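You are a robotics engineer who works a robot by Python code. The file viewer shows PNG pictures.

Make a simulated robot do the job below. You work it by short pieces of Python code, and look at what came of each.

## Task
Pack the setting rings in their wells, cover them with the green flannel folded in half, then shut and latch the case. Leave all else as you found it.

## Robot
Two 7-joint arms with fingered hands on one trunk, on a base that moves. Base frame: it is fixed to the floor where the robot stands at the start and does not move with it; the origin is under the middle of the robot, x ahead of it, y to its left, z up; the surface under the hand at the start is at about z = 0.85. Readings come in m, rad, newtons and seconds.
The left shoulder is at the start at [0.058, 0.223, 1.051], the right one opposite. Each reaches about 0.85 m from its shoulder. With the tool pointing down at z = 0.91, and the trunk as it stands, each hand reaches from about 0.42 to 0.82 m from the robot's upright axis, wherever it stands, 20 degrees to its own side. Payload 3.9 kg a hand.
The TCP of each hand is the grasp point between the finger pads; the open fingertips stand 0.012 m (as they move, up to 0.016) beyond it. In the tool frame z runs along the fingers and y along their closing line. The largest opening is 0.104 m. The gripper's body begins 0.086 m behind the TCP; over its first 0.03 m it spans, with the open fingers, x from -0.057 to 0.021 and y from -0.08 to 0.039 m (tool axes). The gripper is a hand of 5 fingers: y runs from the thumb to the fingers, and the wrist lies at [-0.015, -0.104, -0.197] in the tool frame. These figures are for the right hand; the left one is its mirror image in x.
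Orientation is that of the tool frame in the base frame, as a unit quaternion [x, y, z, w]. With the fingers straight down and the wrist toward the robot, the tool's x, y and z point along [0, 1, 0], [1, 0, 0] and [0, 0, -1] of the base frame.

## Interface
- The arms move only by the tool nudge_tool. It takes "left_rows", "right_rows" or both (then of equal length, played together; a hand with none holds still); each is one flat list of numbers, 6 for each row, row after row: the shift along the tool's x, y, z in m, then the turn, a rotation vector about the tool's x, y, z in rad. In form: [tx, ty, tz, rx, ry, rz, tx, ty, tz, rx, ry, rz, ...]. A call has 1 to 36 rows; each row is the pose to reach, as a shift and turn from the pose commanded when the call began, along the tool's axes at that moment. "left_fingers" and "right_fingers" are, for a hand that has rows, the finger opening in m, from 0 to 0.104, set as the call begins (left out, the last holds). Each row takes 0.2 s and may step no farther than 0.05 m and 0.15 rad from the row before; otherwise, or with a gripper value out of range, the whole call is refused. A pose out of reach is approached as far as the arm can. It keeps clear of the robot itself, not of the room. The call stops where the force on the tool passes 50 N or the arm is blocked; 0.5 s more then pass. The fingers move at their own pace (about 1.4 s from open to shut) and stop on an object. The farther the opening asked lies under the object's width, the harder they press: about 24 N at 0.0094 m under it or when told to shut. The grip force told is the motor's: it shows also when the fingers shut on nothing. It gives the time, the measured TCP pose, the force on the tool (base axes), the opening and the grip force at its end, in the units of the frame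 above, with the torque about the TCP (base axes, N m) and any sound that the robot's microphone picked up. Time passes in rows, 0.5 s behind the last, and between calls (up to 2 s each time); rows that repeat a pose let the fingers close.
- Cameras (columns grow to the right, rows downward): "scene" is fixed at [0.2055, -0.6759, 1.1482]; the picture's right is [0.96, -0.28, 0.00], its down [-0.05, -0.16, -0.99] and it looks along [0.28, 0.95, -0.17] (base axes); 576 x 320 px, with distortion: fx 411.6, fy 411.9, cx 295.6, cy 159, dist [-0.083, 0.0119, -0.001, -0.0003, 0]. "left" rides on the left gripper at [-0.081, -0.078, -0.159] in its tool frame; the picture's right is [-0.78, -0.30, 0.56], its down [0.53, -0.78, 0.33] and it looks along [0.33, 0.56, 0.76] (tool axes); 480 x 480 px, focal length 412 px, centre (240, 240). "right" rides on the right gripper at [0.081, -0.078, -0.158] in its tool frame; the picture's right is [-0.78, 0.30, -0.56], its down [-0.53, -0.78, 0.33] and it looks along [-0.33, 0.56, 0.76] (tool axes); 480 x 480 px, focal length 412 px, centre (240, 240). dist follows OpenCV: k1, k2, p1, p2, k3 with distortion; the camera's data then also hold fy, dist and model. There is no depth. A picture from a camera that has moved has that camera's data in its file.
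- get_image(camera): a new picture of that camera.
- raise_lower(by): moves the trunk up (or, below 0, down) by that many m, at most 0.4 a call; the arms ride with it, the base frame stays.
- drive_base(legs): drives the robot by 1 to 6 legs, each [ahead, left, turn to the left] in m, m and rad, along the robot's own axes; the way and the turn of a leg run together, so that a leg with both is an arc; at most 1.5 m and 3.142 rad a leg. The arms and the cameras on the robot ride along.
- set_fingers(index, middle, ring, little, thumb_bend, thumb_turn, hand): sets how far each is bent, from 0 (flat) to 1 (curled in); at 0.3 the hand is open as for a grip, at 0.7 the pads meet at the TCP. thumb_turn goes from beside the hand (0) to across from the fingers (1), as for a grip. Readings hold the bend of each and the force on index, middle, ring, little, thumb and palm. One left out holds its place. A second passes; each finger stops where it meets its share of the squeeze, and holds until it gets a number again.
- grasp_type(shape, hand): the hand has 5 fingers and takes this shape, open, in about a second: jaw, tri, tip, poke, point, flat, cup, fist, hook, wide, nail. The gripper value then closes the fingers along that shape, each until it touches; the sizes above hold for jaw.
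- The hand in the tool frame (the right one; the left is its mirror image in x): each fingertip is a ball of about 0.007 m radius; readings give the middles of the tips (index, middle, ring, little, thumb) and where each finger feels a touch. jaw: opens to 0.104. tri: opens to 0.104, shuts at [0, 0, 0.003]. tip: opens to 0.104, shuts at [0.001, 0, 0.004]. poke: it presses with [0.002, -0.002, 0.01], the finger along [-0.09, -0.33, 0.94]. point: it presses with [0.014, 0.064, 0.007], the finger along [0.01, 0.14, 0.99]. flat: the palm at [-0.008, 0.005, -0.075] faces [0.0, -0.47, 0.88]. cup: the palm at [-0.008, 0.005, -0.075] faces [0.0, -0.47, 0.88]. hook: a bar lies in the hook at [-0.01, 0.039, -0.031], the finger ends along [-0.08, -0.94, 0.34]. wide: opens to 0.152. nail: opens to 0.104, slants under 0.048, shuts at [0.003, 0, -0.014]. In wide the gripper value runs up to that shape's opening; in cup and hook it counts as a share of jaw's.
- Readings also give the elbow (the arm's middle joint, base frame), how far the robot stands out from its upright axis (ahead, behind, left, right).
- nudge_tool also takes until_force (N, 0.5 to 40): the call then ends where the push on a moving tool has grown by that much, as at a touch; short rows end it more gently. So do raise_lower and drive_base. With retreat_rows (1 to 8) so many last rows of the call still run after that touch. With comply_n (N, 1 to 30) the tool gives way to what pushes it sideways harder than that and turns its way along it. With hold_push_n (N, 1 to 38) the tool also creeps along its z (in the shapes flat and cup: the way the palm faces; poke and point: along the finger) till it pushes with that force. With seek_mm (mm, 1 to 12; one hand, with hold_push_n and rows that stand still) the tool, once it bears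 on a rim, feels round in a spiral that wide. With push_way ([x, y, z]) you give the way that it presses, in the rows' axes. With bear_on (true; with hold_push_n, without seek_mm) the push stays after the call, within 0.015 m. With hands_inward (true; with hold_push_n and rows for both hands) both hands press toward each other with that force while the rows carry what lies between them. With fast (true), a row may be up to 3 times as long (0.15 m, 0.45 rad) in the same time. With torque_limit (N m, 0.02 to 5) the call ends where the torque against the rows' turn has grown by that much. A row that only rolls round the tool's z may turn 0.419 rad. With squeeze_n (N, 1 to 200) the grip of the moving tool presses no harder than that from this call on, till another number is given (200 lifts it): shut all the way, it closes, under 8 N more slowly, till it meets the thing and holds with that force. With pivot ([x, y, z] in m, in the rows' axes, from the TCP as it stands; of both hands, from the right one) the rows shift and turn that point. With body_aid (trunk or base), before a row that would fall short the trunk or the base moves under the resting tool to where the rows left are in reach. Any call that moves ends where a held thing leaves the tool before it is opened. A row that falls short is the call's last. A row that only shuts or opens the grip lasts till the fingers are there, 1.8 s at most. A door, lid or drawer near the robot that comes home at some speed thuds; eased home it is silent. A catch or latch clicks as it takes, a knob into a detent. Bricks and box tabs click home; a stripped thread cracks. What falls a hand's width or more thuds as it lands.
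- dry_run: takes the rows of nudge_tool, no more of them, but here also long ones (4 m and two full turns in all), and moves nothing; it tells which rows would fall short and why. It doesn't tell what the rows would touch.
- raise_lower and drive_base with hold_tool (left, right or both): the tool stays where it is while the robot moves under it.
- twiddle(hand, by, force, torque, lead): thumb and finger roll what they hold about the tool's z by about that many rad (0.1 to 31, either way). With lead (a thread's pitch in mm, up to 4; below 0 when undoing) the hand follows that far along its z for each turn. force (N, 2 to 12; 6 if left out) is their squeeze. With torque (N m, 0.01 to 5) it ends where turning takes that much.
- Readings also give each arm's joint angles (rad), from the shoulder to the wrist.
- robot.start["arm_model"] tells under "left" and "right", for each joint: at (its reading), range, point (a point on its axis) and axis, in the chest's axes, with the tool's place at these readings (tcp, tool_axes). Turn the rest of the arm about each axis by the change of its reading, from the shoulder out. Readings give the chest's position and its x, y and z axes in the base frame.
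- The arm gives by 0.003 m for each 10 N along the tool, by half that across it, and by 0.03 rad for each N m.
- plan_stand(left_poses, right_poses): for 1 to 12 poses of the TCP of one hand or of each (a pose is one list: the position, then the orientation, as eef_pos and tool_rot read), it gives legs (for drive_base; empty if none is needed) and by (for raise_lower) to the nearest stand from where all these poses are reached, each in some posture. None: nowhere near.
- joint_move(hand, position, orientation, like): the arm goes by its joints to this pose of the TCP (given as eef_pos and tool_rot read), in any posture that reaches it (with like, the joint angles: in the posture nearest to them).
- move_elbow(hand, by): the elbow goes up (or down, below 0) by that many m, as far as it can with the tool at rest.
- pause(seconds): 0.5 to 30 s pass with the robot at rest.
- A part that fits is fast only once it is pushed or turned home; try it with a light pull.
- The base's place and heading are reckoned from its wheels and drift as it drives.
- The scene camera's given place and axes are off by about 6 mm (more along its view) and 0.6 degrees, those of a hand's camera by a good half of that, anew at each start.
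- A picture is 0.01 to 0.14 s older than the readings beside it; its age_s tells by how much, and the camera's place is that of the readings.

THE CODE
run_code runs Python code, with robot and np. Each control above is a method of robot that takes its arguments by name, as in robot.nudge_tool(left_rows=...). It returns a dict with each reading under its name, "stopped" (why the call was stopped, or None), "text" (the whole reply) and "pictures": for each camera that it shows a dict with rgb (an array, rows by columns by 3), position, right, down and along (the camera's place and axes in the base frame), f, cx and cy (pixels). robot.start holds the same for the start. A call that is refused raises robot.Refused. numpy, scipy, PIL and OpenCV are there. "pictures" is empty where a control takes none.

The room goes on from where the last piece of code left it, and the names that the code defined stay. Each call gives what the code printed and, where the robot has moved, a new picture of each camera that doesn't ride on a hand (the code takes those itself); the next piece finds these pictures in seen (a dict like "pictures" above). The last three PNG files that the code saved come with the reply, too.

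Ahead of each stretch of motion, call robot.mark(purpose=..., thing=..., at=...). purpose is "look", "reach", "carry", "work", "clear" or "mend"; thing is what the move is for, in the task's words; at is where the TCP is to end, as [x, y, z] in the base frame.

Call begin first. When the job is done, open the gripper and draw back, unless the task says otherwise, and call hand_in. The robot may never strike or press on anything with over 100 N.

Request:
begin()

```text
The code runs in /workdir/runs/start0.
clock: 0.0
left_eef_pos: [0.5415, 0.2489, 1.1228]
left_tool_rot: [0.707, 0.707, -0.001, -0.001]
left_wrist_force: [0.2, 0.0, -0.4]
left_moment: [0.01, 0.0, 0.03]
left_width: 0.1037
left_grip_force: 0.1
left_shape: jaw
left_bend: [0.3, 0.3, 0.3, 0.3, 0.3, 0.97]
left_finger forces: [0.0, 0.1, 0.1, 0.0, 0.1, 0.0]
left_fingertips: [[-0.0053, 0.0583, 0.0032], [0.0105, 0.06, 0.0043], [0.0275, 0.0601, 0.0001], [0.043, 0.0571, -0.0188], [0.0006, -0.0588, 0.0023]]
left_joint angles: [1.812, 0.668, -0.717, 1.611, 1.101, -2.012, 0.642]
left_elbow: [0.3211, 0.4162, 1.0855]
right_eef_pos: [0.5657, -0.1841, 1.1178]
right_tool_rot: [0.707, 0.707, -0.001, -0.001]
right_wrist_force: [0.4, 0.3, 0.0]
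right_moment: [-0.01, 0.01, 0.0]
right_width: 0.1035
right_grip_force: 0.0
right_shape: jaw
right_bend: [0.3, 0.3, 0.3, 0.3, 0.3, 0.97]
right_finger forces: [0.1, 0.1, 0.0, 0.0, 0.0, 0.1]
right_fingertips: [[0.0055, 0.0587, 0.0033], [-0.0111, 0.0587, 0.0039], [-0.0285, 0.0589, -0.0001], [-0.043, 0.0571, -0.0186], [-0.0004, -0.0592, 0.0022]]
right_joint angles: [1.963, 0.6, -1.014, 1.539, -1.939, 1.85, -2.351]
right_elbow: [0.3286, -0.3927, 1.1223]
trunk travel left (down, up): [-0.175, 0.216]
robot x, y, heading: [0.0042, 0.0012, -0.004]
stands out: [0.641, 0.423, 0.497, 0.474]
chest position: [0.021, 0.0005, 1.0569]
chest axes: [[0.9856, 0.0, -0.169], [0.0, 1.0, -0.0002], [0.169, 0.0002, 0.9856]]
at 0 s; pictures: scene
```

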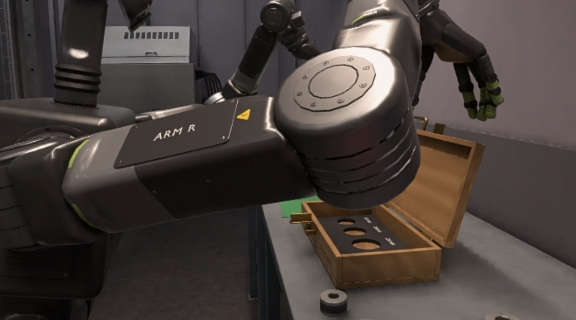

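```python
from PIL import Image
import json
print(robot.start.keys())
print(robot.start['arm_model'])
P={}
for c in ['scene','left','right']:
    r=robot.get_image(camera=c)
    p=r['pictures'][c]; P[c]=p
    print(c,{k:v for k,v in p.items() if k!='rgb'})
    im=Image.fromarray(p['rgb']); im=im.resize((im.width*2,im.height*2),Image.LANCZOS); im.save(f'{c}0.png')
print(r['text'])
```

```text
dict_keys(['stopped', 'text', 'clock', 'left_eef_pos', 'left_tool_rot', 'left_wrist_force', 'left_moment', 'left_width', 'left_grip_force', 'left_shape', 'left_bend', 'left_finger forces', 'left_fingertips', 'left_joint angles', 'left_elbow', 'right_eef_pos', 'right_tool_rot', 'right_wrist_force', 'right_moment', 'right_width', 'right_grip_force', 'right_shape', 'right_bend', 'right_finger forces', 'right_fingertips', 'right_joint angles', 'right_elbow', 'trunk travel left (down, up)', 'robot x, y, heading', 'stands out', 'chest position', 'chest axes', 'pictures', 'arm_model'])
{'left': {'at': [1.81183, 0.66898, -0.71803, 1.61094, 1.10165, -2.01324, 0.64158], 'range': [[-1.15192, 2.96706], [-0.40143, 2.56563], [-2.56563, 2.56563], [0.03491, 2.51327], [-2.86234, 2.86234], [-2.00713, 2.00713], [-3.00197, 3.00197]], 'point': [[0.0373, 0.1533, 0.0003], [0.0373, 0.2228, 0.0004], [0.1121, 0.2837, 0.019], [0.291, 0.4156, 0.079], [0.3241, 0.3753, 0.1629], [0.3619, 0.2641, 0.3317], [0.402, 0.2641, 0.294]], 'axis': [[0.0, -1.0, -0.0002], [-0.2412, -0.0002, 0.9705], [-0.7613, -0.6201, -0.1894], [0.6119, -0.5906, -0.526], [-0.1837, 0.5408, -0.8209], [-0.4095, -0.8012, -0.4362], [-0.7289, -0.0001, 0.6846]], 'slides': [False, False, False, False, False, False, False], 'tcp': [0.4984, 0.2491, 0.1551], 'tool_axes': [[-0.0002, 1.0, 0.0], [0.9854, 0.0002, 0.1701], [0.1701, 0.0, -0.9854]]}, 'right':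 {'at': [1.96437, 0.59952, -1.01404, 1.53921, -1.93924, 1.85005, -2.35166], 'range': [[-1.15192, 2.96706], [-0.40143, 2.56563], [-2.56563, 2.56563], [0.03491, 2.51327], [-2.86234, 2.86234], [-2.00713, 2.00713], [-3.00197, 3.00197]], 'point': [[0.0373, -0.1538, 0.0003], [0.0373, -0.2233, 0.0003], [0.1121, -0.2788, 0.0315], [0.2916, -0.3942, 0.118], [0.332, -0.3398, 0.19], [0.3859, -0.1995, 0.3302], [0.426, -0.1995, 0.2926]], 'axis': [[0.0, -1.0, -0.0002], [0.3858, 0.0002, -0.9226], [0.7617, -0.5643, 0.3183], [-0.6026, -0.4364, 0.6681], [0.2621, 0.6826, 0.6822], [-0.4862, 0.704, -0.5176], [0.7291, 0.0003, -0.6845]], 'slides': [False, False, False, False, False, False, False], 'tcp': [0.5224, -0.1844, 0.1537], 'tool_axes': [[0.0, 1.0, 0.0004], [0.9854, 0.0, 0.1703], [0.1703, 0.0004, -0.9854]]}}
scene {'position': array([ 0.2055, -0.6759,  1.1482]), 'right': array([ 0.9594, -0.2822,  0.    ]), 'down': array([-0.0466, -0.1583, -0.9863]), 'along': array([ 0.2783,  0.9462, -0.165 ]), 'f': 411.6, 'cx': 295.6, 'cy': 159.0, 'fy': 411.9, 'dist': array([-0.083 ,  0.0119, -0.001 , -0.0003,  0.    ]), 'model': 'radial', 'age_s': 0.118}
left {'position': array([0.4627, 0.1688, 1.2818]), 'right': array([-0.2958, -0.7768, -0.5559]), 'down': array([-0.7778,  0.5337, -0.3318]), 'along': array([ 0.5545,  0.3343, -0.762 ]), 'f': 411.7, 'cx': 240.0, 'cy': 240.0, 'age_s': 0.028}
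right {'position': array([ 0.4863, -0.1021,  1.2761]), 'right': array([ 0.2976, -0.7766,  0.5551]), 'down': array([-0.7772, -0.5347, -0.3316]), 'along': array([ 0.5544, -0.3328, -0.7628]), 'f': 411.7, 'cx': 240.0, 'cy': 240.0, 'age_s': 0.047}
taken
at 0 s; pictures: scene0.png, left0.png, right0.png
```

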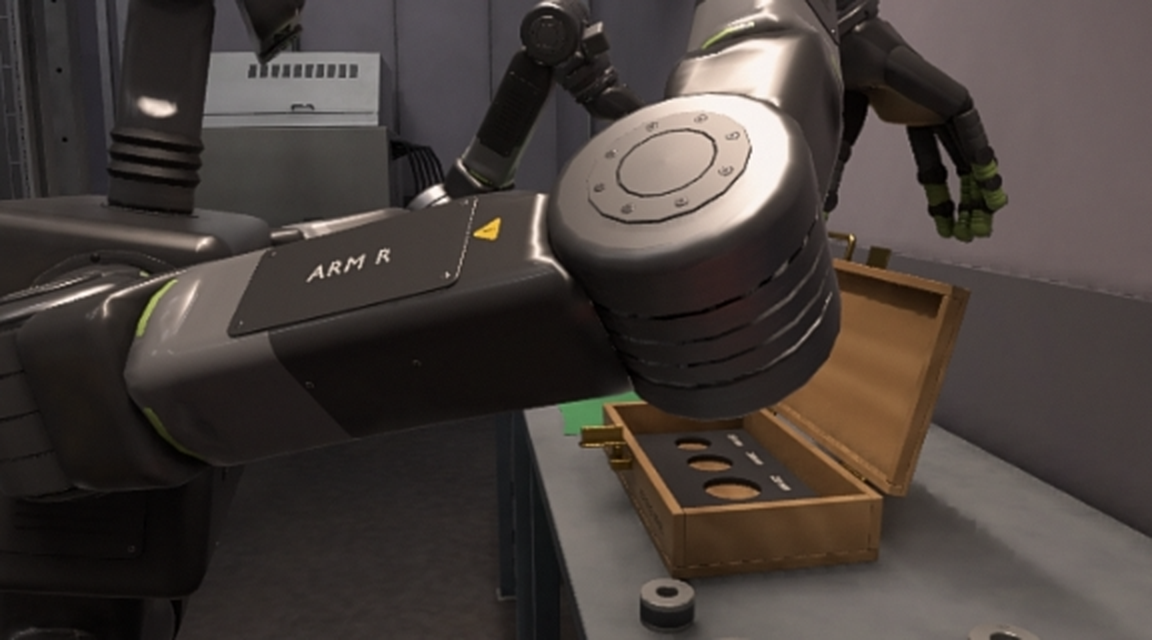

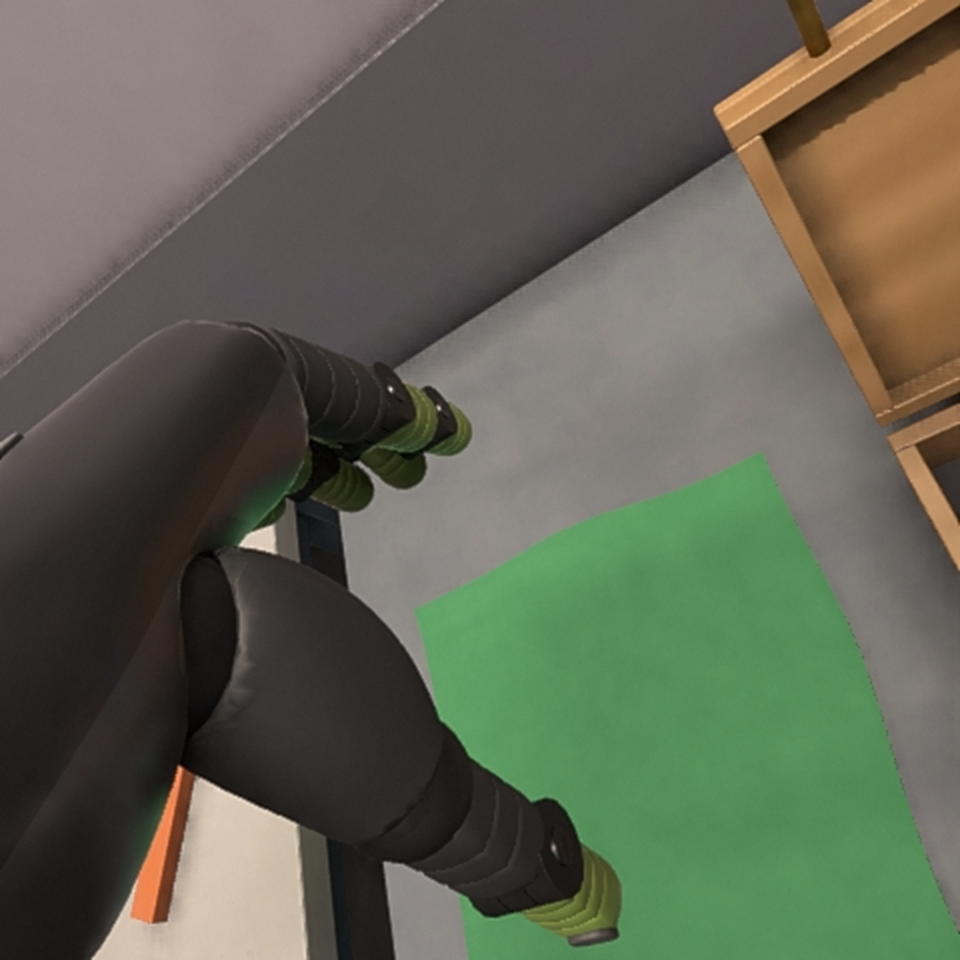

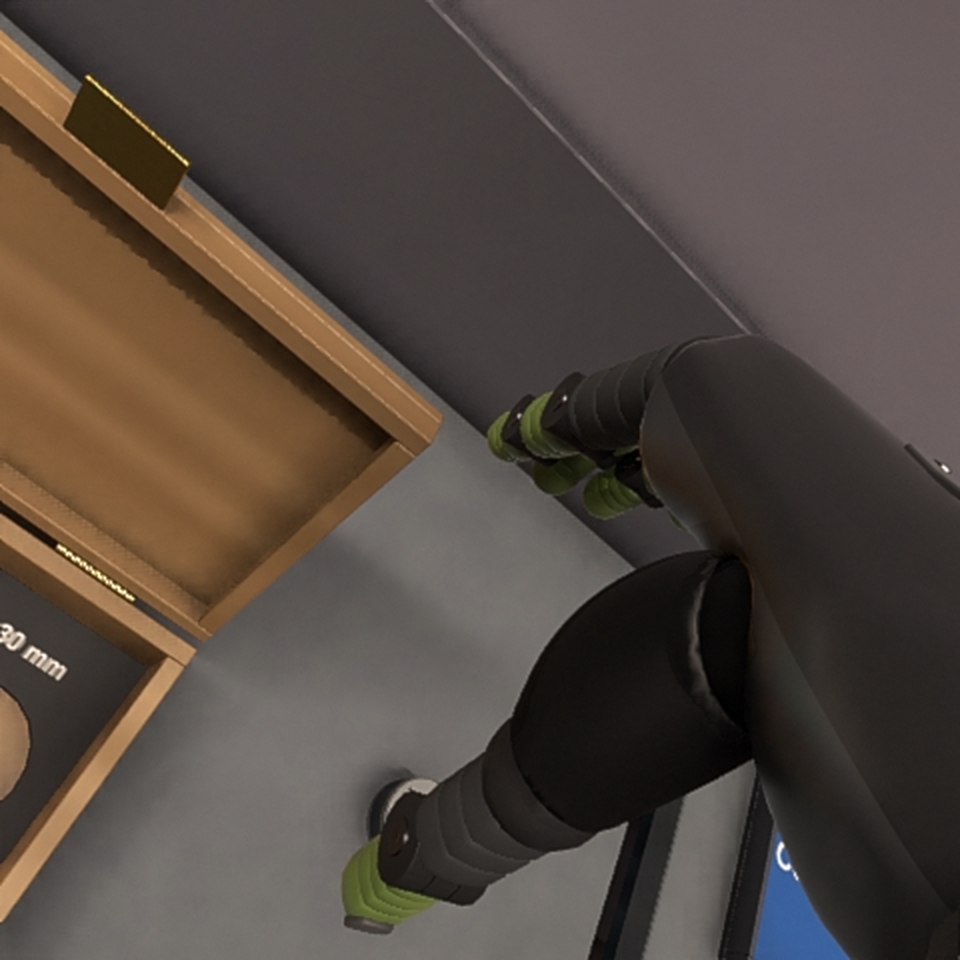

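```python
import cv2
from scipy.spatial.transform import Rotation as Rot
np.set_printoptions(precision=4,suppress=True,linewidth=150)
def ray(p,u,v):
    if 'dist' in p:
        K=np.array([[p['f'],0,p['cx']],[0,p['fy'],p['cy']],[0,0,1.]])
        x,y=cv2.undistortPoints(np.array([[[u,v]]],float),K,np.array(p['dist'],float))[0,0]
    else:
        x=(u-p['cx'])/p['f']; y=(v-p['cy'])/p['f']
    d=x*np.array(p['right'])+y*np.array(p['down'])+np.array(p['along'])
    return np.array(p['position']),d/np.linalg.norm(d)
def onz(p,u,v,z):
    o,d=ray(p,u,v); return o+d*(z-o[2])/d[2]
def proj(p,X):
    X=np.atleast_2d(np.array(X,float))-p['position']
    x=X@p['right']; y=X@p['down']; z=X@p['along']
    x=x/z;y=y/z
    if 'dist' in p:
        k1,k2,p1,p2,k3=p['dist']; r2=x*x+y*y; s=1+k1*r2+k2*r2*r2+k3*r2**3
        x,y=x*s+2*p1*x*y+p2*(r2+2*x*x), y*s+p1*(r2+2*y*y)+2*p2*x*y
    return np.stack([x*p['f']+p['cx'],y*p.get('fy',p['f'])+p['cy']],1)
def tri(obs):
    A=np.zeros((3,3));b=np.zeros(3);L=[]
    for p,u,v in obs:
        o,d=ray(p,u,v);M=np.eye(3)-np.outer(d,d);A+=M;b+=M@o;L.append((o,M))
    X=np.linalg.solve(A,b)
    return X,[round(float(np.linalg.norm(M@(X-o))),4) for o,M in L]
def ortho(p,z,x0,x1,y0,y1,res=0.001,grid=0.05):
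    # up = +x, left = +y
    xs=np.arange(x1,x0,-res); ys=np.arange(y1,y0,-res)
    XX,YY=np.meshgrid(xs,ys,indexing='ij')
    pts=np.stack([XX.ravel(),YY.ravel(),np.full(XX.size,z)],1)
    uv=proj(p,pts); bad=((pts-p['position'])@p['along'])<0.02; uv[bad]=-10
    uv=uv.reshape(XX.shape+(2,)).astype(np.float32)
    im=cv2.remap(np.ascontiguousarray(p['rgb']),uv[...,0],uv[...,1],cv2.INTER_CUBIC)
    if grid:
        for x in np.arange(np.ceil(x0/grid)*grid,x1,grid):
            r=int(round((x1-x)/res)); ov=im.copy(); cv2.line(ov,(0,r),(im.shape[1],r),(0,255,255),1); im=cv2.addWeighted(ov,.3,im,.7,0); cv2.putText(im,f'{x:.2f}',(2,r-2),0,0.4,(255,255,0),1)
        for y in np.arange(np.ceil(y0/grid)*grid,y1,grid):
            c=int(round((y1-y)/res)); ov=im.copy(); cv2.line(ov,(c,0),(c,im.shape[0]),(0,255,255),1); im=cv2.addWeighted(ov,.3,im,.7,0); cv2.putText(im,f'{y:.2f}',(c+2,12),0,0.4,(255,255,0),1)
    return im
def crop(p,u0,v0,u1,v1,s,name,step=10):
    im=cv2.resize(np.ascontiguousarray(p['rgb'][v0:v1,u0:u1]),None,fx=s,fy=s,interpolation=cv2.INTER_CUBIC)
    for u in range((u0//step+1)*step,u1,step):
        c=int((u-u0+.5)*s); cv2.line(im,(c,0),(c,6),(255,255,0),1)
        if u%(2*step)==0: cv2.putText(im,str(u),(c-12,18),0,0.4,(255,255,0),1)
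    for v in range((v0//step+1)*step,v1,step):
        c=int((v-v0+.5)*s); cv2.line(im,(0,c),(6,c),(255,255,0),1)
        if v%(2*step)==0: cv2.putText(im,str(v),(8,c+4),0,0.4,(255,255,0),1)
    Image.fromarray(im).save(name); return im
S=P['scene'];L=P['left'];R_=P['right']
crop(S,270,100,530,320,5,'a.png')
a=ortho(L,0.85,0.35,1.0,-0.6,0.65); b=ortho(R_,0.85,0.35,1.0,-0.6,0.65)
Image.fromarray(np.maximum(a,b)).save('b.png')
Image.fromarray(ortho(S,0.85,0.35,1.0,-0.6,0.65)).save('c.png')
print('back right rim corner',tri([(S,440,248),(R_,97,327)]))
print('lid top right',tri([(S,484,146),(R_,221,208)]))
for n,uv in dict(fr=(339,289),br=(438,280),ring1=(334,311),ring2=(497,320)).items(): print(n,onz(S,*uv,0.85))
```

```text
back right rim corner (array([ 0.5893, -0.1653,  0.908 ]), [0.0001, 0.0001])
lid top right (array([ 0.6519, -0.1725,  1.0661]), [0.0001, 0.0001])
fr [ 0.4329 -0.1376  0.85  ]
br [ 0.5958 -0.158   0.85  ]
ring1 [ 0.4019 -0.1954  0.85  ]
ring2 [ 0.5993 -0.2854  0.85  ]
at 0 s; pictures: a.png, b.png, c.png
```

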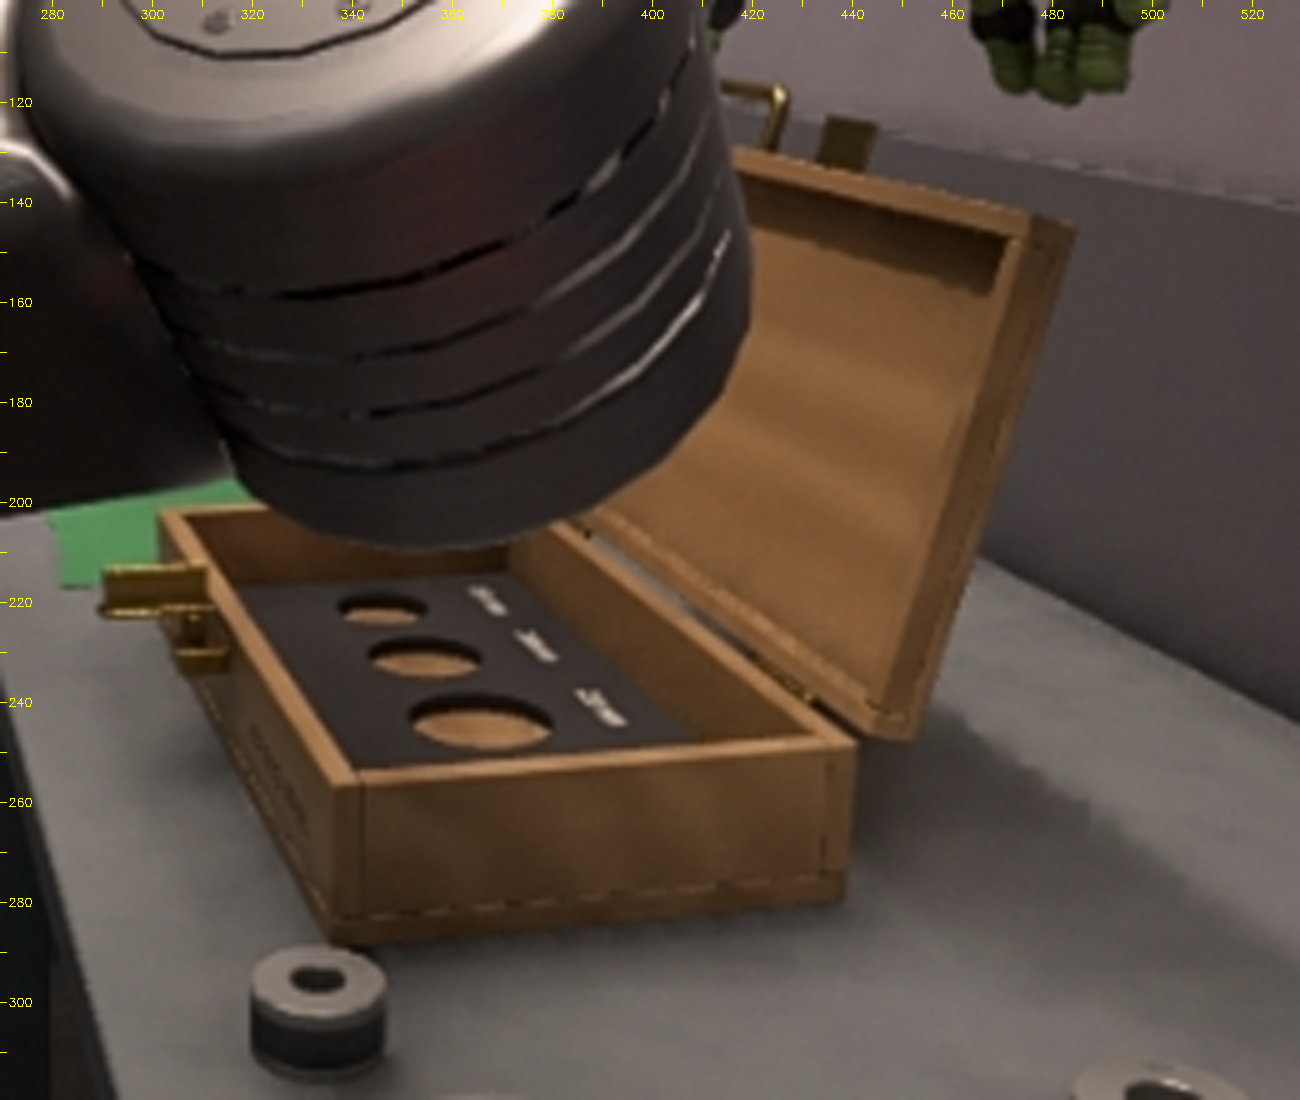

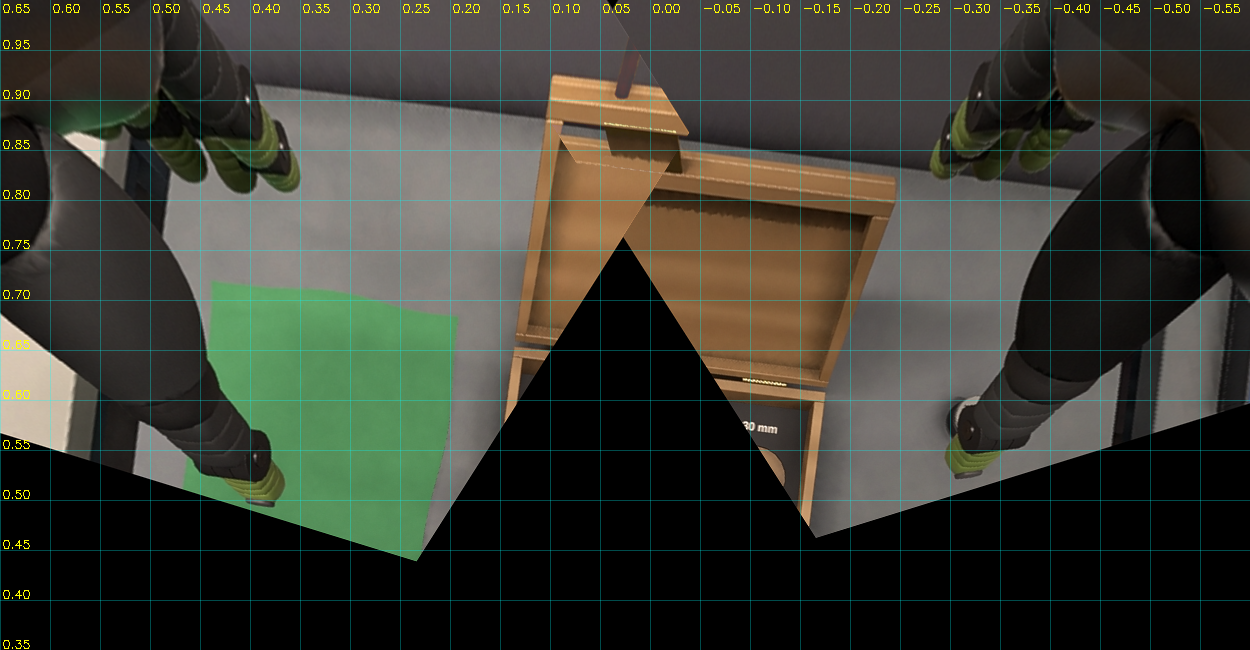

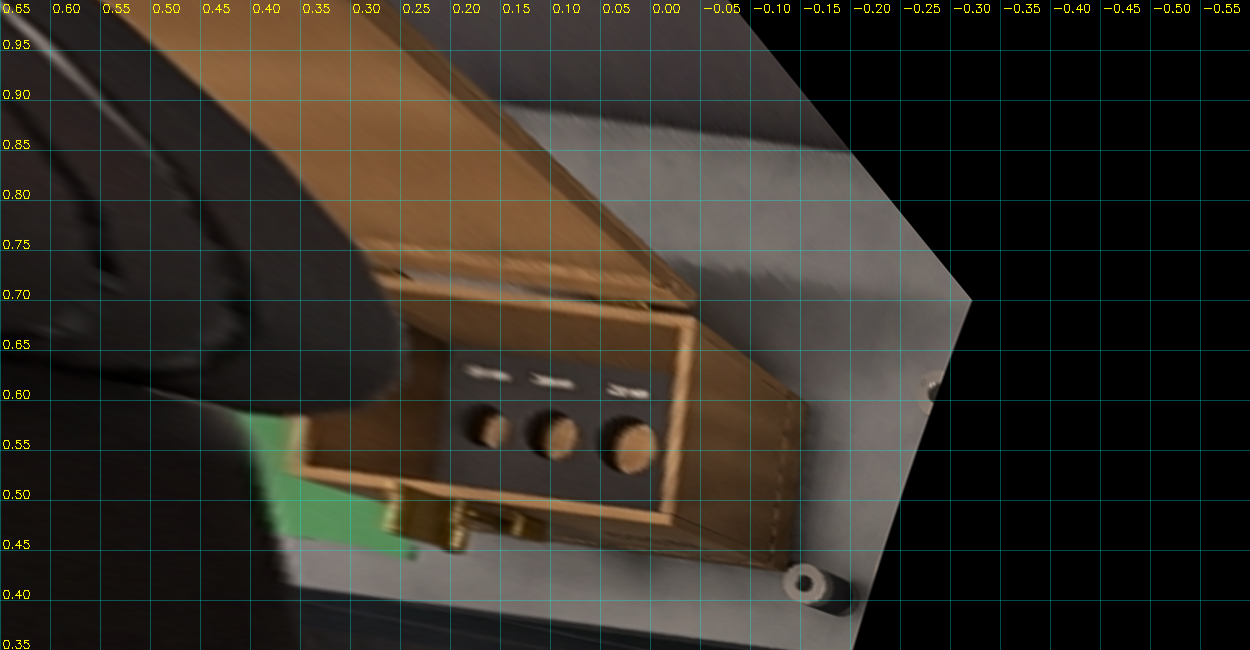

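```python
zr=0.908
for n,uv in dict(FR=(336,256.5),BR=(440,248),FL=(301.5,201.5)).items(): print(n,onz(S,*uv,zr))
print('BL (left cam)',onz(L,444,218.5,zr))
for z in [0.865,0.87,0.875]:
    print(z,[onz(S,*uv,z) for uv in [(346,221),(354.5,231),(365.5,243.7)]], onz(S,371,214,z))
for z in [0.87,0.875]:
    print('ring1 top',onz(S,333,296,z),np.linalg.norm(onz(S,320,296,z)-onz(S,346.5,296,z)))
print('ring1 bottom front',onz(S,333,315.5,0.85))

ST=dict(robot.start)
def upd(r):
    global ST
    for k,v in r.items():
        if k not in('pictures',): ST[k]=v
    return r
def pose(h): return np.array(ST[h+'_eef_pos'],float),Rot.from_quat(ST[h+'_tool_rot'])
R0=Rot.from_matrix(np.array([[0,1,0],[1,0,0],[0,0,-1.]]).T)
def ori(yaw=0,pitch=0,roll=0):
    # yaw about base z; pitch>0: fingers point away from the wrist side (forward); roll about the forward axis (deg)
    return Rot.from_euler('z',yaw,degrees=True)*Rot.from_euler('x',roll,degrees=True)*Rot.from_euler('y',-pitch,degrees=True)*R0
def rel(p0,r0,p,r):
    return list(r0.inv().apply(np.array(p)-p0))+list((r0.inv()*r).as_rotvec())
def slerp(a,b,t): return a*Rot.from_rotvec((a.inv()*b).as_rotvec()*t)
def path(p0,r0,wps,step=0.035,rstep=0.12,n=None,ease=True,rnd=0.03):
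    # smooth path through waypoints [(p,r)], corners rounded
    ps=[np.array(p0,float)];rs=[r0]
    for p,r in wps: ps.append(np.array(p,float)); rs.append(r if r is not None else rs[-1])
    DP=[];DR=[]
    for i in range(len(ps)-1):
        m=max(2,int(max(np.linalg.norm(ps[i+1]-ps[i])/0.001,(rs[i].inv()*rs[i+1]).magnitude()/0.004)))
        for t in np.arange(m)/m: DP.append(ps[i]+(ps[i+1]-ps[i])*t); DR.append(slerp(rs[i],rs[i+1],t).as_quat())
    DP.append(ps[-1]);DR.append(rs[-1].as_quat());DP=np.array(DP);DR=np.array(DR)
    for i in range(1,len(DR)):
        if DR[i]@DR[i-1]<0: DR[i]*=-1
    w=int(rnd/0.001)
    if len(wps)>1 and w>0:
        A=np.hstack([DP,DR]);B=A.copy()
        for i in range(len(A)):
            k=min(w,i,len(A)-1-i); B[i]=A[i-k:i+k+1].mean(0)
        DP=B[:,:3];DR=B[:,3:]
    RR=Rot.from_quat(DR)
    c=np.maximum(np.linalg.norm(np.diff(DP,axis=0),axis=1)/step,(RR[:-1].inv()*RR[1:]).magnitude()/rstep)+1e-9
    s=np.r_[0,np.cumsum(c)]
    if n is None: n=max(1,int(np.ceil(s[-1]*(1.25 if ease else 1))))
    t=np.arange(1,n+1)/n
    if ease: t=0.6*t+0.4*(3*t*t-2*t**3)
    out=[]
    for x in t*s[-1]:
        out.append((np.array([np.interp(x,s,DP[:,k]) for k in range(3)]),Rot.from_quat([np.interp(x,s,DR[:,k]) for k in range(4)])))
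    return out
def rows(h,pts,base=None):
    p0,r0=base if base is not None else pose(h)
    return [float(x) for p,r in pts for x in rel(p0,r0,p,r)]
def show(r,hs=('left','right')):
    print('t',r.get('clock'),'stopped:',r.get('stopped'))
    for h in hs:
        if h+'_eef_pos' in r:
            R=Rot.from_quat(r[h+'_tool_rot']); e=(R*R0.inv()).as_euler('ZXY',degrees=True)
            print(h,'pos',r[h+'_eef_pos'],'yaw/roll/pitch',np.round([e[0],e[1],-e[2]],1),'F',r[h+'_wrist_force'],'w',r[h+'_width'],'grip',r[h+'_grip_force'],'ff',r[h+'_finger forces'])
    for k in r:
        if 'sound' in k or 'heard' in k or 'touch' in k: print(k,r[k])
def dry(h,wps,**k):
    pts=path(*pose(h),wps,**k); return robot.dry_run(**{h+'_rows':rows(h,pts)})['text']
print(dry('right',[([0.42,-0.21,1.0],ori(-7)),([0.405,-0.185,0.865],ori(-7))]))
print(dry('right',[([0.42,-0.21,1.0],ori(-7)),([0.53,0.06,1.0],ori(-7)),([0.53,0.06,0.88],ori(-7))]))
```

```text
FR [ 0.4229 -0.147   0.908 ]
BR [ 0.5894 -0.1653  0.908 ]
FL [0.464  0.1573 0.908 ]
BL (left cam) [0.6271 0.14   0.908 ]
0.865 [array([0.5565, 0.1246, 0.865 ]), array([0.5471, 0.059 , 0.865 ]), array([ 0.5374, -0.0122,  0.865 ])] [0.6328 0.1555 0.865 ]
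0.87 [array([0.5503, 0.1105, 0.87  ]), array([0.5411, 0.046 , 0.87  ]), array([ 0.5315, -0.024 ,  0.87  ])] [0.6252 0.1408 0.87  ]
0.875 [array([0.5441, 0.0963, 0.875 ]), array([0.5351, 0.0331, 0.875 ]), array([ 0.5257, -0.0357,  0.875 ])] [0.6177 0.1262 0.875 ]
ring1 top [ 0.402  -0.1903  0.87  ] 0.03647220545069962
ring1 top [ 0.3984 -0.199   0.875 ] 0.03581670211765322
ring1 bottom front [ 0.3963 -0.2058  0.85  ]
every row is in reach
right fingertips at the last pose, as now bent (base frame): [[0.462, -0.186, 0.863], [0.461, -0.203, 0.862], [0.459, -0.22, 0.866], [0.455, -0.235, 0.885], [0.345, -0.178, 0.864]]
every row is in reach
right fingertips at the last pose, as now bent (base frame): [[0.587, 0.059, 0.878], [0.586, 0.042, 0.877], [0.584, 0.025, 0.881], [0.58, 0.01, 0.9], [0.47, 0.067, 0.879]]
at 0 s; pictures: scene
```

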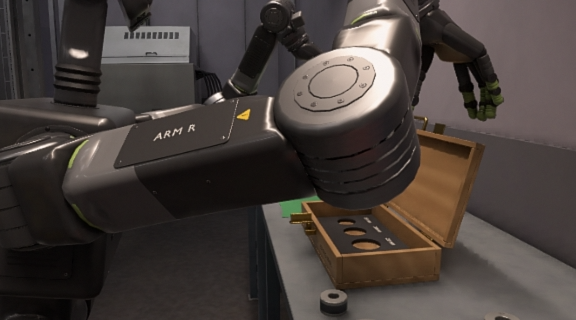

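```python
LOG=[]
def go(h,wps,fingers=None,hold=0,**k):
    pk={x:k.pop(x) for x in ['step','rstep','n','ease','rnd'] if x in k}
    pts=path(*pose(h),wps,**pk); pts=pts+[pts[-1]]*hold
    a={h+'_rows':rows(h,pts)}
    if fingers is not None: a[h+'_fingers']=fingers
    r=upd(robot.nudge_tool(**a,**k)); show(r,(h,)); return r
def snap(c,name=None,s=2):
    p=robot.get_image(camera=c)['pictures'][c]; LOG.append((c,p))
    if name:
        im=Image.fromarray(p['rgb']); im.resize((im.width*s,im.height*s),Image.LANCZOS).save(name)
    return p
robot.mark(purpose='reach',thing='smallest setting ring',at=[0.41,-0.2,1.02])
r=upd(robot.grasp_type(shape='tri',hand='right')); print(r['right_fingertips'],r['right_bend'])
r=go('right',[([0.41,-0.20,1.02],ori(-7))],fingers=0.07)
print(r['text'])
R1=snap('right','a.png'); S1=snap('scene','c.png')
Image.fromarray(ortho(R1,0.87,0.3,0.8,-0.55,0.1,res=0.0006)).save('b.png')
```

```text
[[0.0078, 0.0576, 0.003], [-0.0086, 0.0589, 0.0032], [-0.0254, -0.008, -0.0504], [-0.0364, -0.0098, -0.0543], [-0.0004, -0.0592, 0.0022]] [0.31, 0.3, 0.92, 0.92, 0.3, 0.97]
t 3.5 stopped: None
right pos [0.4064, -0.1986, 1.0199] yaw/roll/pitch [-7.1 -0.1  0.1] F [-0.6, -0.1, 0.2] w 0.0708 grip 0.2 ff [0.0, 0.0, 0.1, 0.0, 0.0, 0.1]
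clock: 3.5
left_eef_pos: [0.5412, 0.25, 1.1228]
left_tool_rot: [0.707, 0.707, -0.001, -0.001]
left_wrist_force: [0.3, 0.6, 0.3]
left_moment: [0.03, 0.02, 0.0]
left_width: 0.1037
left_grip_force: 0.1
left_shape: jaw
left_bend: [0.3, 0.3, 0.3, 0.3, 0.3, 0.97]
left_finger forces: [0.1, 0.1, 0.0, 0.0, 0.1, 0.0]
left_fingertips: [[-0.0053, 0.0583, 0.0032], [0.0105, 0.06, 0.0043], [0.0275, 0.0601, 0.0001], [0.043, 0.0571, -0.0188], [0.0006, -0.0588, 0.0023]]
left_joint angles: [1.803, 0.668, -0.721, 1.611, 1.1, -2.007, 0.642]
left_elbow: [0.3196, 0.4186, 1.0864]
right_eef_pos: [0.4064, -0.1986, 1.0199]
right_tool_rot: [0.749, 0.662, 0.0, 0.001]
right_wrist_force: [-0.6, -0.1, 0.2]
right_moment: [0.04, 0.01, 0.02]
right_width: 0.0708
right_grip_force: 0.2
right_shape: tri
right_bend: [0.43, 0.43, 0.95, 0.96, 0.43, 0.99]
right_finger forces: [0.0, 0.0, 0.1, 0.0, 0.0, 0.1]
right_fingertips: [[0.01, 0.0417, 0.0039], [-0.0096, 0.0419, 0.0038], [-0.0248, -0.007, -0.0558], [-0.0378, -0.0078, -0.0624], [0.0001, -0.0441, 0.0035]]
right_joint angles: [2.033, 0.969, -1.227, 2.304, -1.703, 1.81, -1.756]
right_elbow: [0.247, -0.4841, 1.1186]
right joints allow a turn about the tool's z of: [4.887, -1.047]
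trunk travel left (down, up): [-0.175, 0.216]
robot x, y, heading: [0.0042, 0.0012, -0.004]
stands out: [0.617, 0.423, 0.497, 0.553]
chest position: [0.0195, 0.0008, 1.0585]
chest axes: [[0.9862, 0.0, -0.1653], [0.0, 1.0, 0.0], [0.1653, 0.0, 0.9862]]
at 4 s; pictures: scene, a.png, c.png, b.png
```

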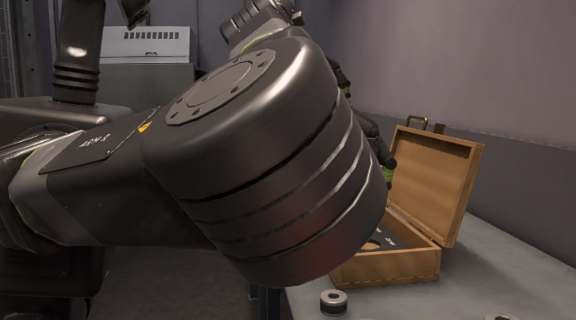

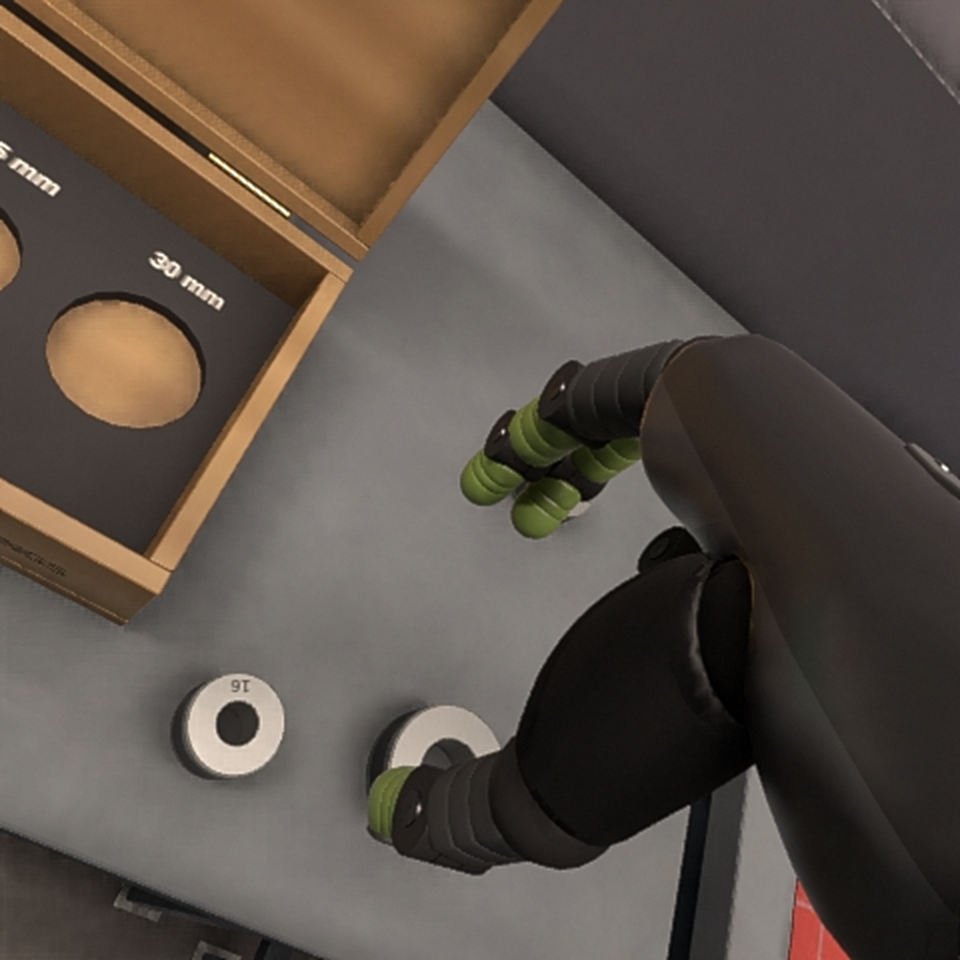

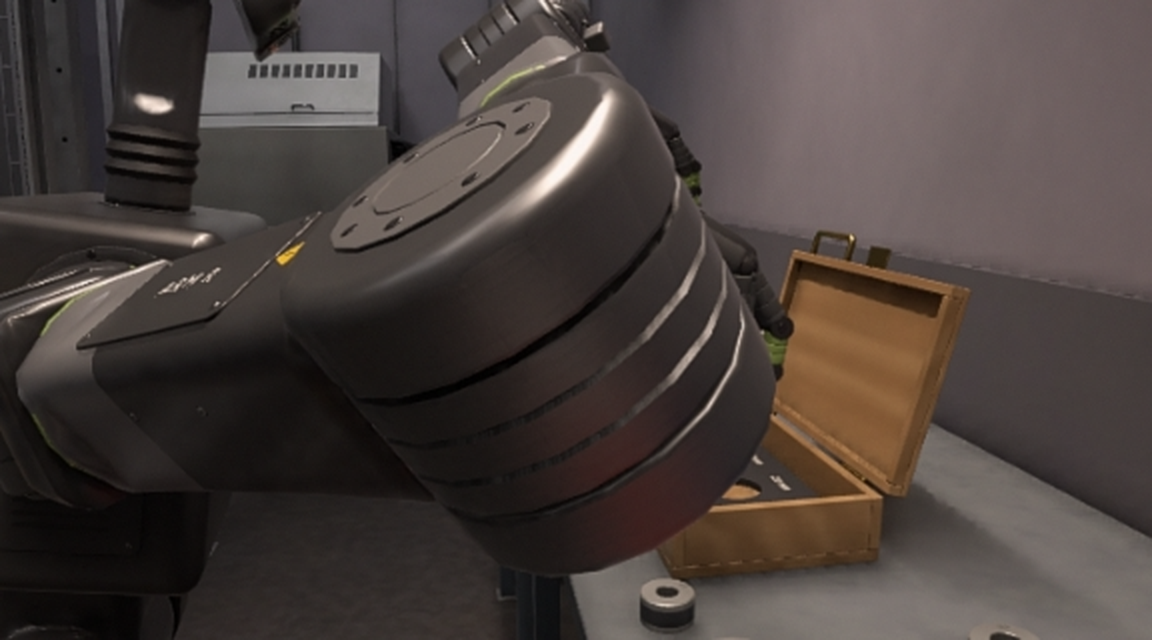

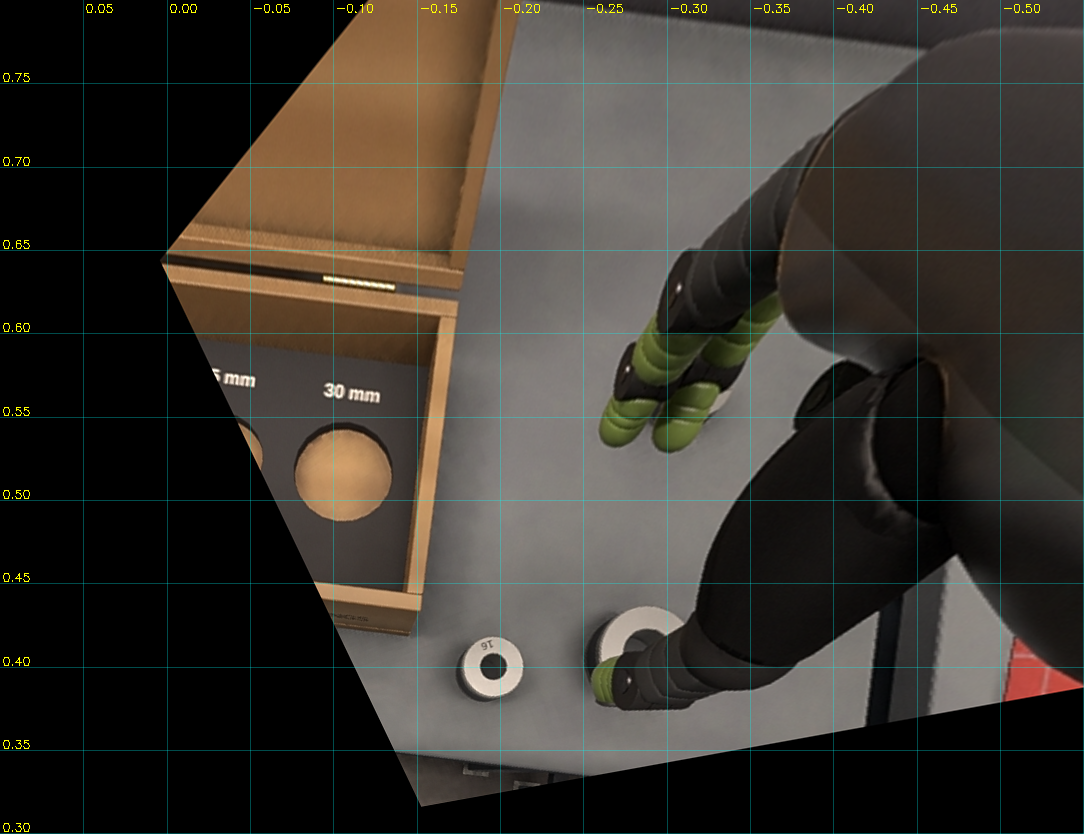

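```python
from scipy import ndimage, optimize
def fitcirc(p,c,z,r,sign=-1,w=0.003,ang=(0,360),ch=None,ret=False):
    g=p['rgb'].astype(float); g=g.mean(2) if ch is None else g@np.array(ch,float)
    c=np.array(c,float)
    for it in range(3):
        th=np.radians(np.linspace(*ang,72,endpoint=False)); rr=r+np.linspace(-w,w,41); pts=[]
        for t in th:
            X=np.stack([c[0]+rr*np.cos(t),c[1]+rr*np.sin(t),np.full(41,z)],1); uv=proj(p,X)
            v=ndimage.map_coordinates(g,[uv[:,1],uv[:,0]],order=1,mode='nearest'); d=ndimage.gaussian_filter1d(v,2,order=1)
            d=np.abs(d) if sign==0 else d*sign
            pts.append(X[np.argmax(d),:2])
        pts=np.array(pts)
        s=optimize.least_squares(lambda q:np.hypot(*(pts-q[:2]).T)-q[2],[*c,r],loss='soft_l1',f_scale=0.0003)
        c=s.x[:2];r=s.x[2]
    return c,r,np.median(np.abs(s.fun))
for z in [0.868,0.872,0.876]:
    c0=onz(R1,118,362,z); print('r16 R1',z,fitcirc(R1,c0[:2],z,0.018),' S',onz(S,333.2,296,z))
print(tri([(R1,118.3,361.5),(S,333.2,295.5)]))
# label 30 mm in both right camera pictures, rim corners
print('BR rim',tri([(R1,176.5,135.5),(R_,97,327),(S,440,248)]))
print('FR rim',tri([(R1,80,297),(S,336,256.5)]))
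print('FR bottom',tri([(R1,62,312),(S,336,288.5)]))
print('insert corner',tri([(R1,147,153),(R_,74,334)]))
crop(R1,0,60,200,320,4,'a.png'); crop(R_,0,250,120,470,5,'b.png'); crop(R1,70,320,280,420,5,'c.png')
```

```text
r16 R1 0.868 (array([ 0.4008, -0.1964]), np.float64(0.017902870584067917), np.float64(0.00013844542446780385))  S [ 0.4036 -0.1869  0.868 ]
r16 R1 0.872 (array([ 0.3999, -0.1952]), np.float64(0.017670231203638705), np.float64(0.0001314722224728046))  S [ 0.4008 -0.1938  0.872 ]
r16 R1 0.876 (array([ 0.3991, -0.1941]), np.float64(0.017435858285976415), np.float64(0.00012896802850288248))  S [ 0.398  -0.2008  0.876 ]
(array([ 0.3999, -0.195 ,  0.8733]), [0.0004, 0.0004])
BR rim (array([ 0.5881, -0.1664,  0.9071]), [0.0027, 0.0016, 0.0015])
FR rim (array([ 0.4224, -0.1474,  0.9081]), [0.0003, 0.0003])
FR bottom (array([ 0.4234, -0.1472,  0.8568]), [0.0005, 0.0005])
insert corner (array([ 0.586 , -0.1569,  0.8639]), [0.0002, 0.0002])
at 4 s; pictures: a.png, b.png, c.png
```

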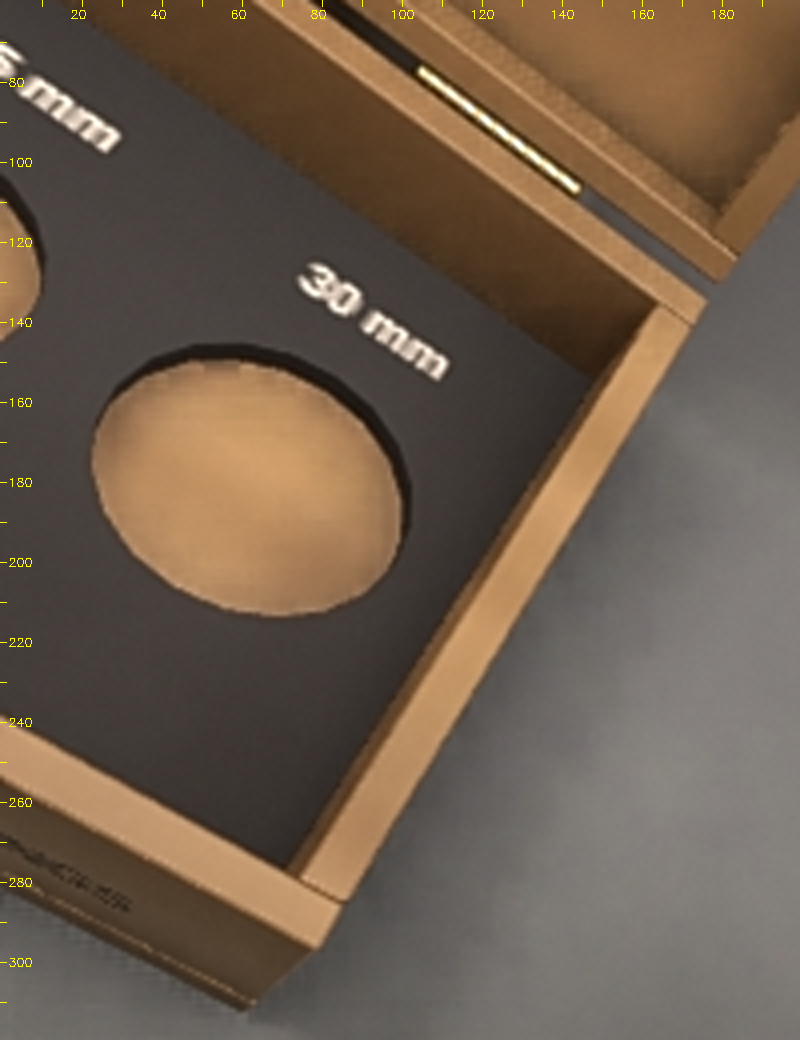

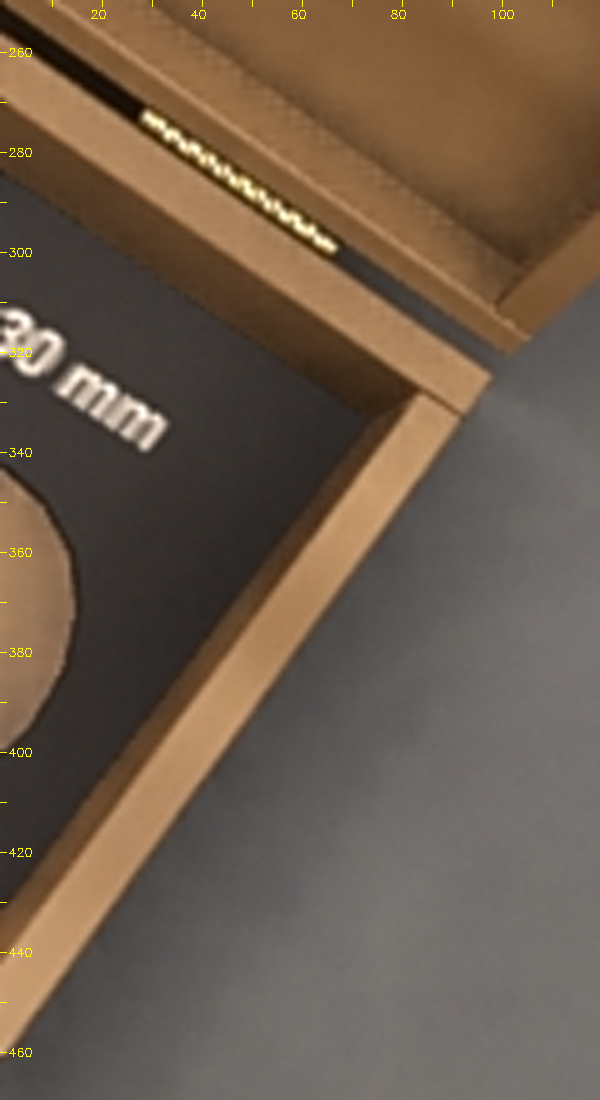

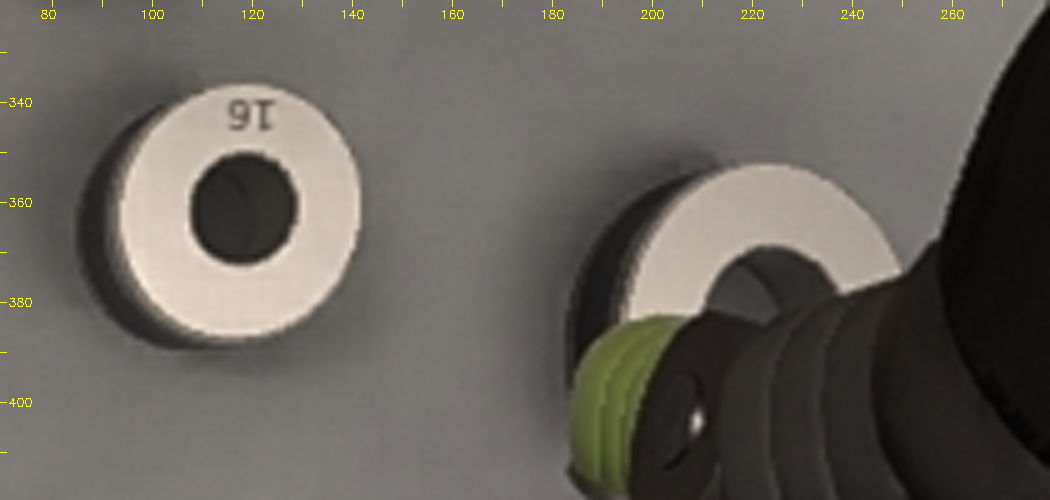

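```python
for z in [0.868,0.872,0.876]:
    print('bore',z,fitcirc(R1,[0.40,-0.195],z,0.008,sign=1,w=0.002))
p,r=pose('right'); print(R1['position'],p+r.apply([0.081,-0.078,-0.158]))
robot.mark(purpose='reach',thing='16 mm setting ring',at=[0.40,-0.195,0.872])
r=go('right',[([0.400,-0.195,0.915],ori(-7))],fingers=0.06)
R2=snap('right','a.png')
p,rr=pose('right'); print(R2['position'],p+rr.apply([0.081,-0.078,-0.158]))
for z in [0.868,0.872,0.876]:
    print(z,fitcirc(R1,[0.40,-0.195],z,0.018),fitcirc(R2,[0.40,-0.195],z,0.018))
print(r['right_fingertips'])
```

```text
bore 0.868 (array([ 0.4007, -0.1964]), np.float64(0.008074898469003939), np.float64(0.00010008903490098947))
bore 0.872 (array([ 0.3999, -0.1952]), np.float64(0.007970897942005808), np.float64(0.00010217897611871155))
bore 0.876 (array([ 0.3991, -0.1941]), np.float64(0.007870505883043454), np.float64(9.905876378198336e-05))
[ 0.3375 -0.109   1.178 ] [ 0.3387 -0.1084  1.1777]
t 4.8 stopped: None
right pos [0.4019, -0.1975, 0.9158] yaw/roll/pitch [-7.1 -0.1  0.1] F [-0.7, 0.4, -0.4] w 0.0592 grip 0.1 ff [0.0, 0.0, 0.0, 0.0, 0.0, 0.1]
[ 0.3334 -0.106   1.0734] [ 0.3342 -0.1073  1.0736]
0.868 (array([ 0.4008, -0.1964]), np.float64(0.01790281293654721), np.float64(0.00014599802626165566)) (array([ 0.4011, -0.1947]), np.float64(0.017802600064890303), np.float64(0.00014027288397358388))
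0.872 (array([ 0.3999, -0.1952]), np.float64(0.01767061374125924), np.float64(0.00013842610037922629)) (array([ 0.3998, -0.193 ]), np.float64(0.017451671740372664), np.float64(0.0001469837925000307))
0.876 (array([ 0.3991, -0.1941]), np.float64(0.017437797890205116), np.float64(0.00013863684138292788)) (array([ 0.3984, -0.1912]), np.float64(0.017153489867028002), np.float64(0.00019912009292979115))
[[0.0083, 0.0369, 0.0046], [-0.0095, 0.0369, 0.0044], [-0.0248, -0.007, -0.0558], [-0.036, -0.0079, -0.0627], [0.0001, -0.0371, 0.0026]]
at 5 s; pictures: scene, a.png
```

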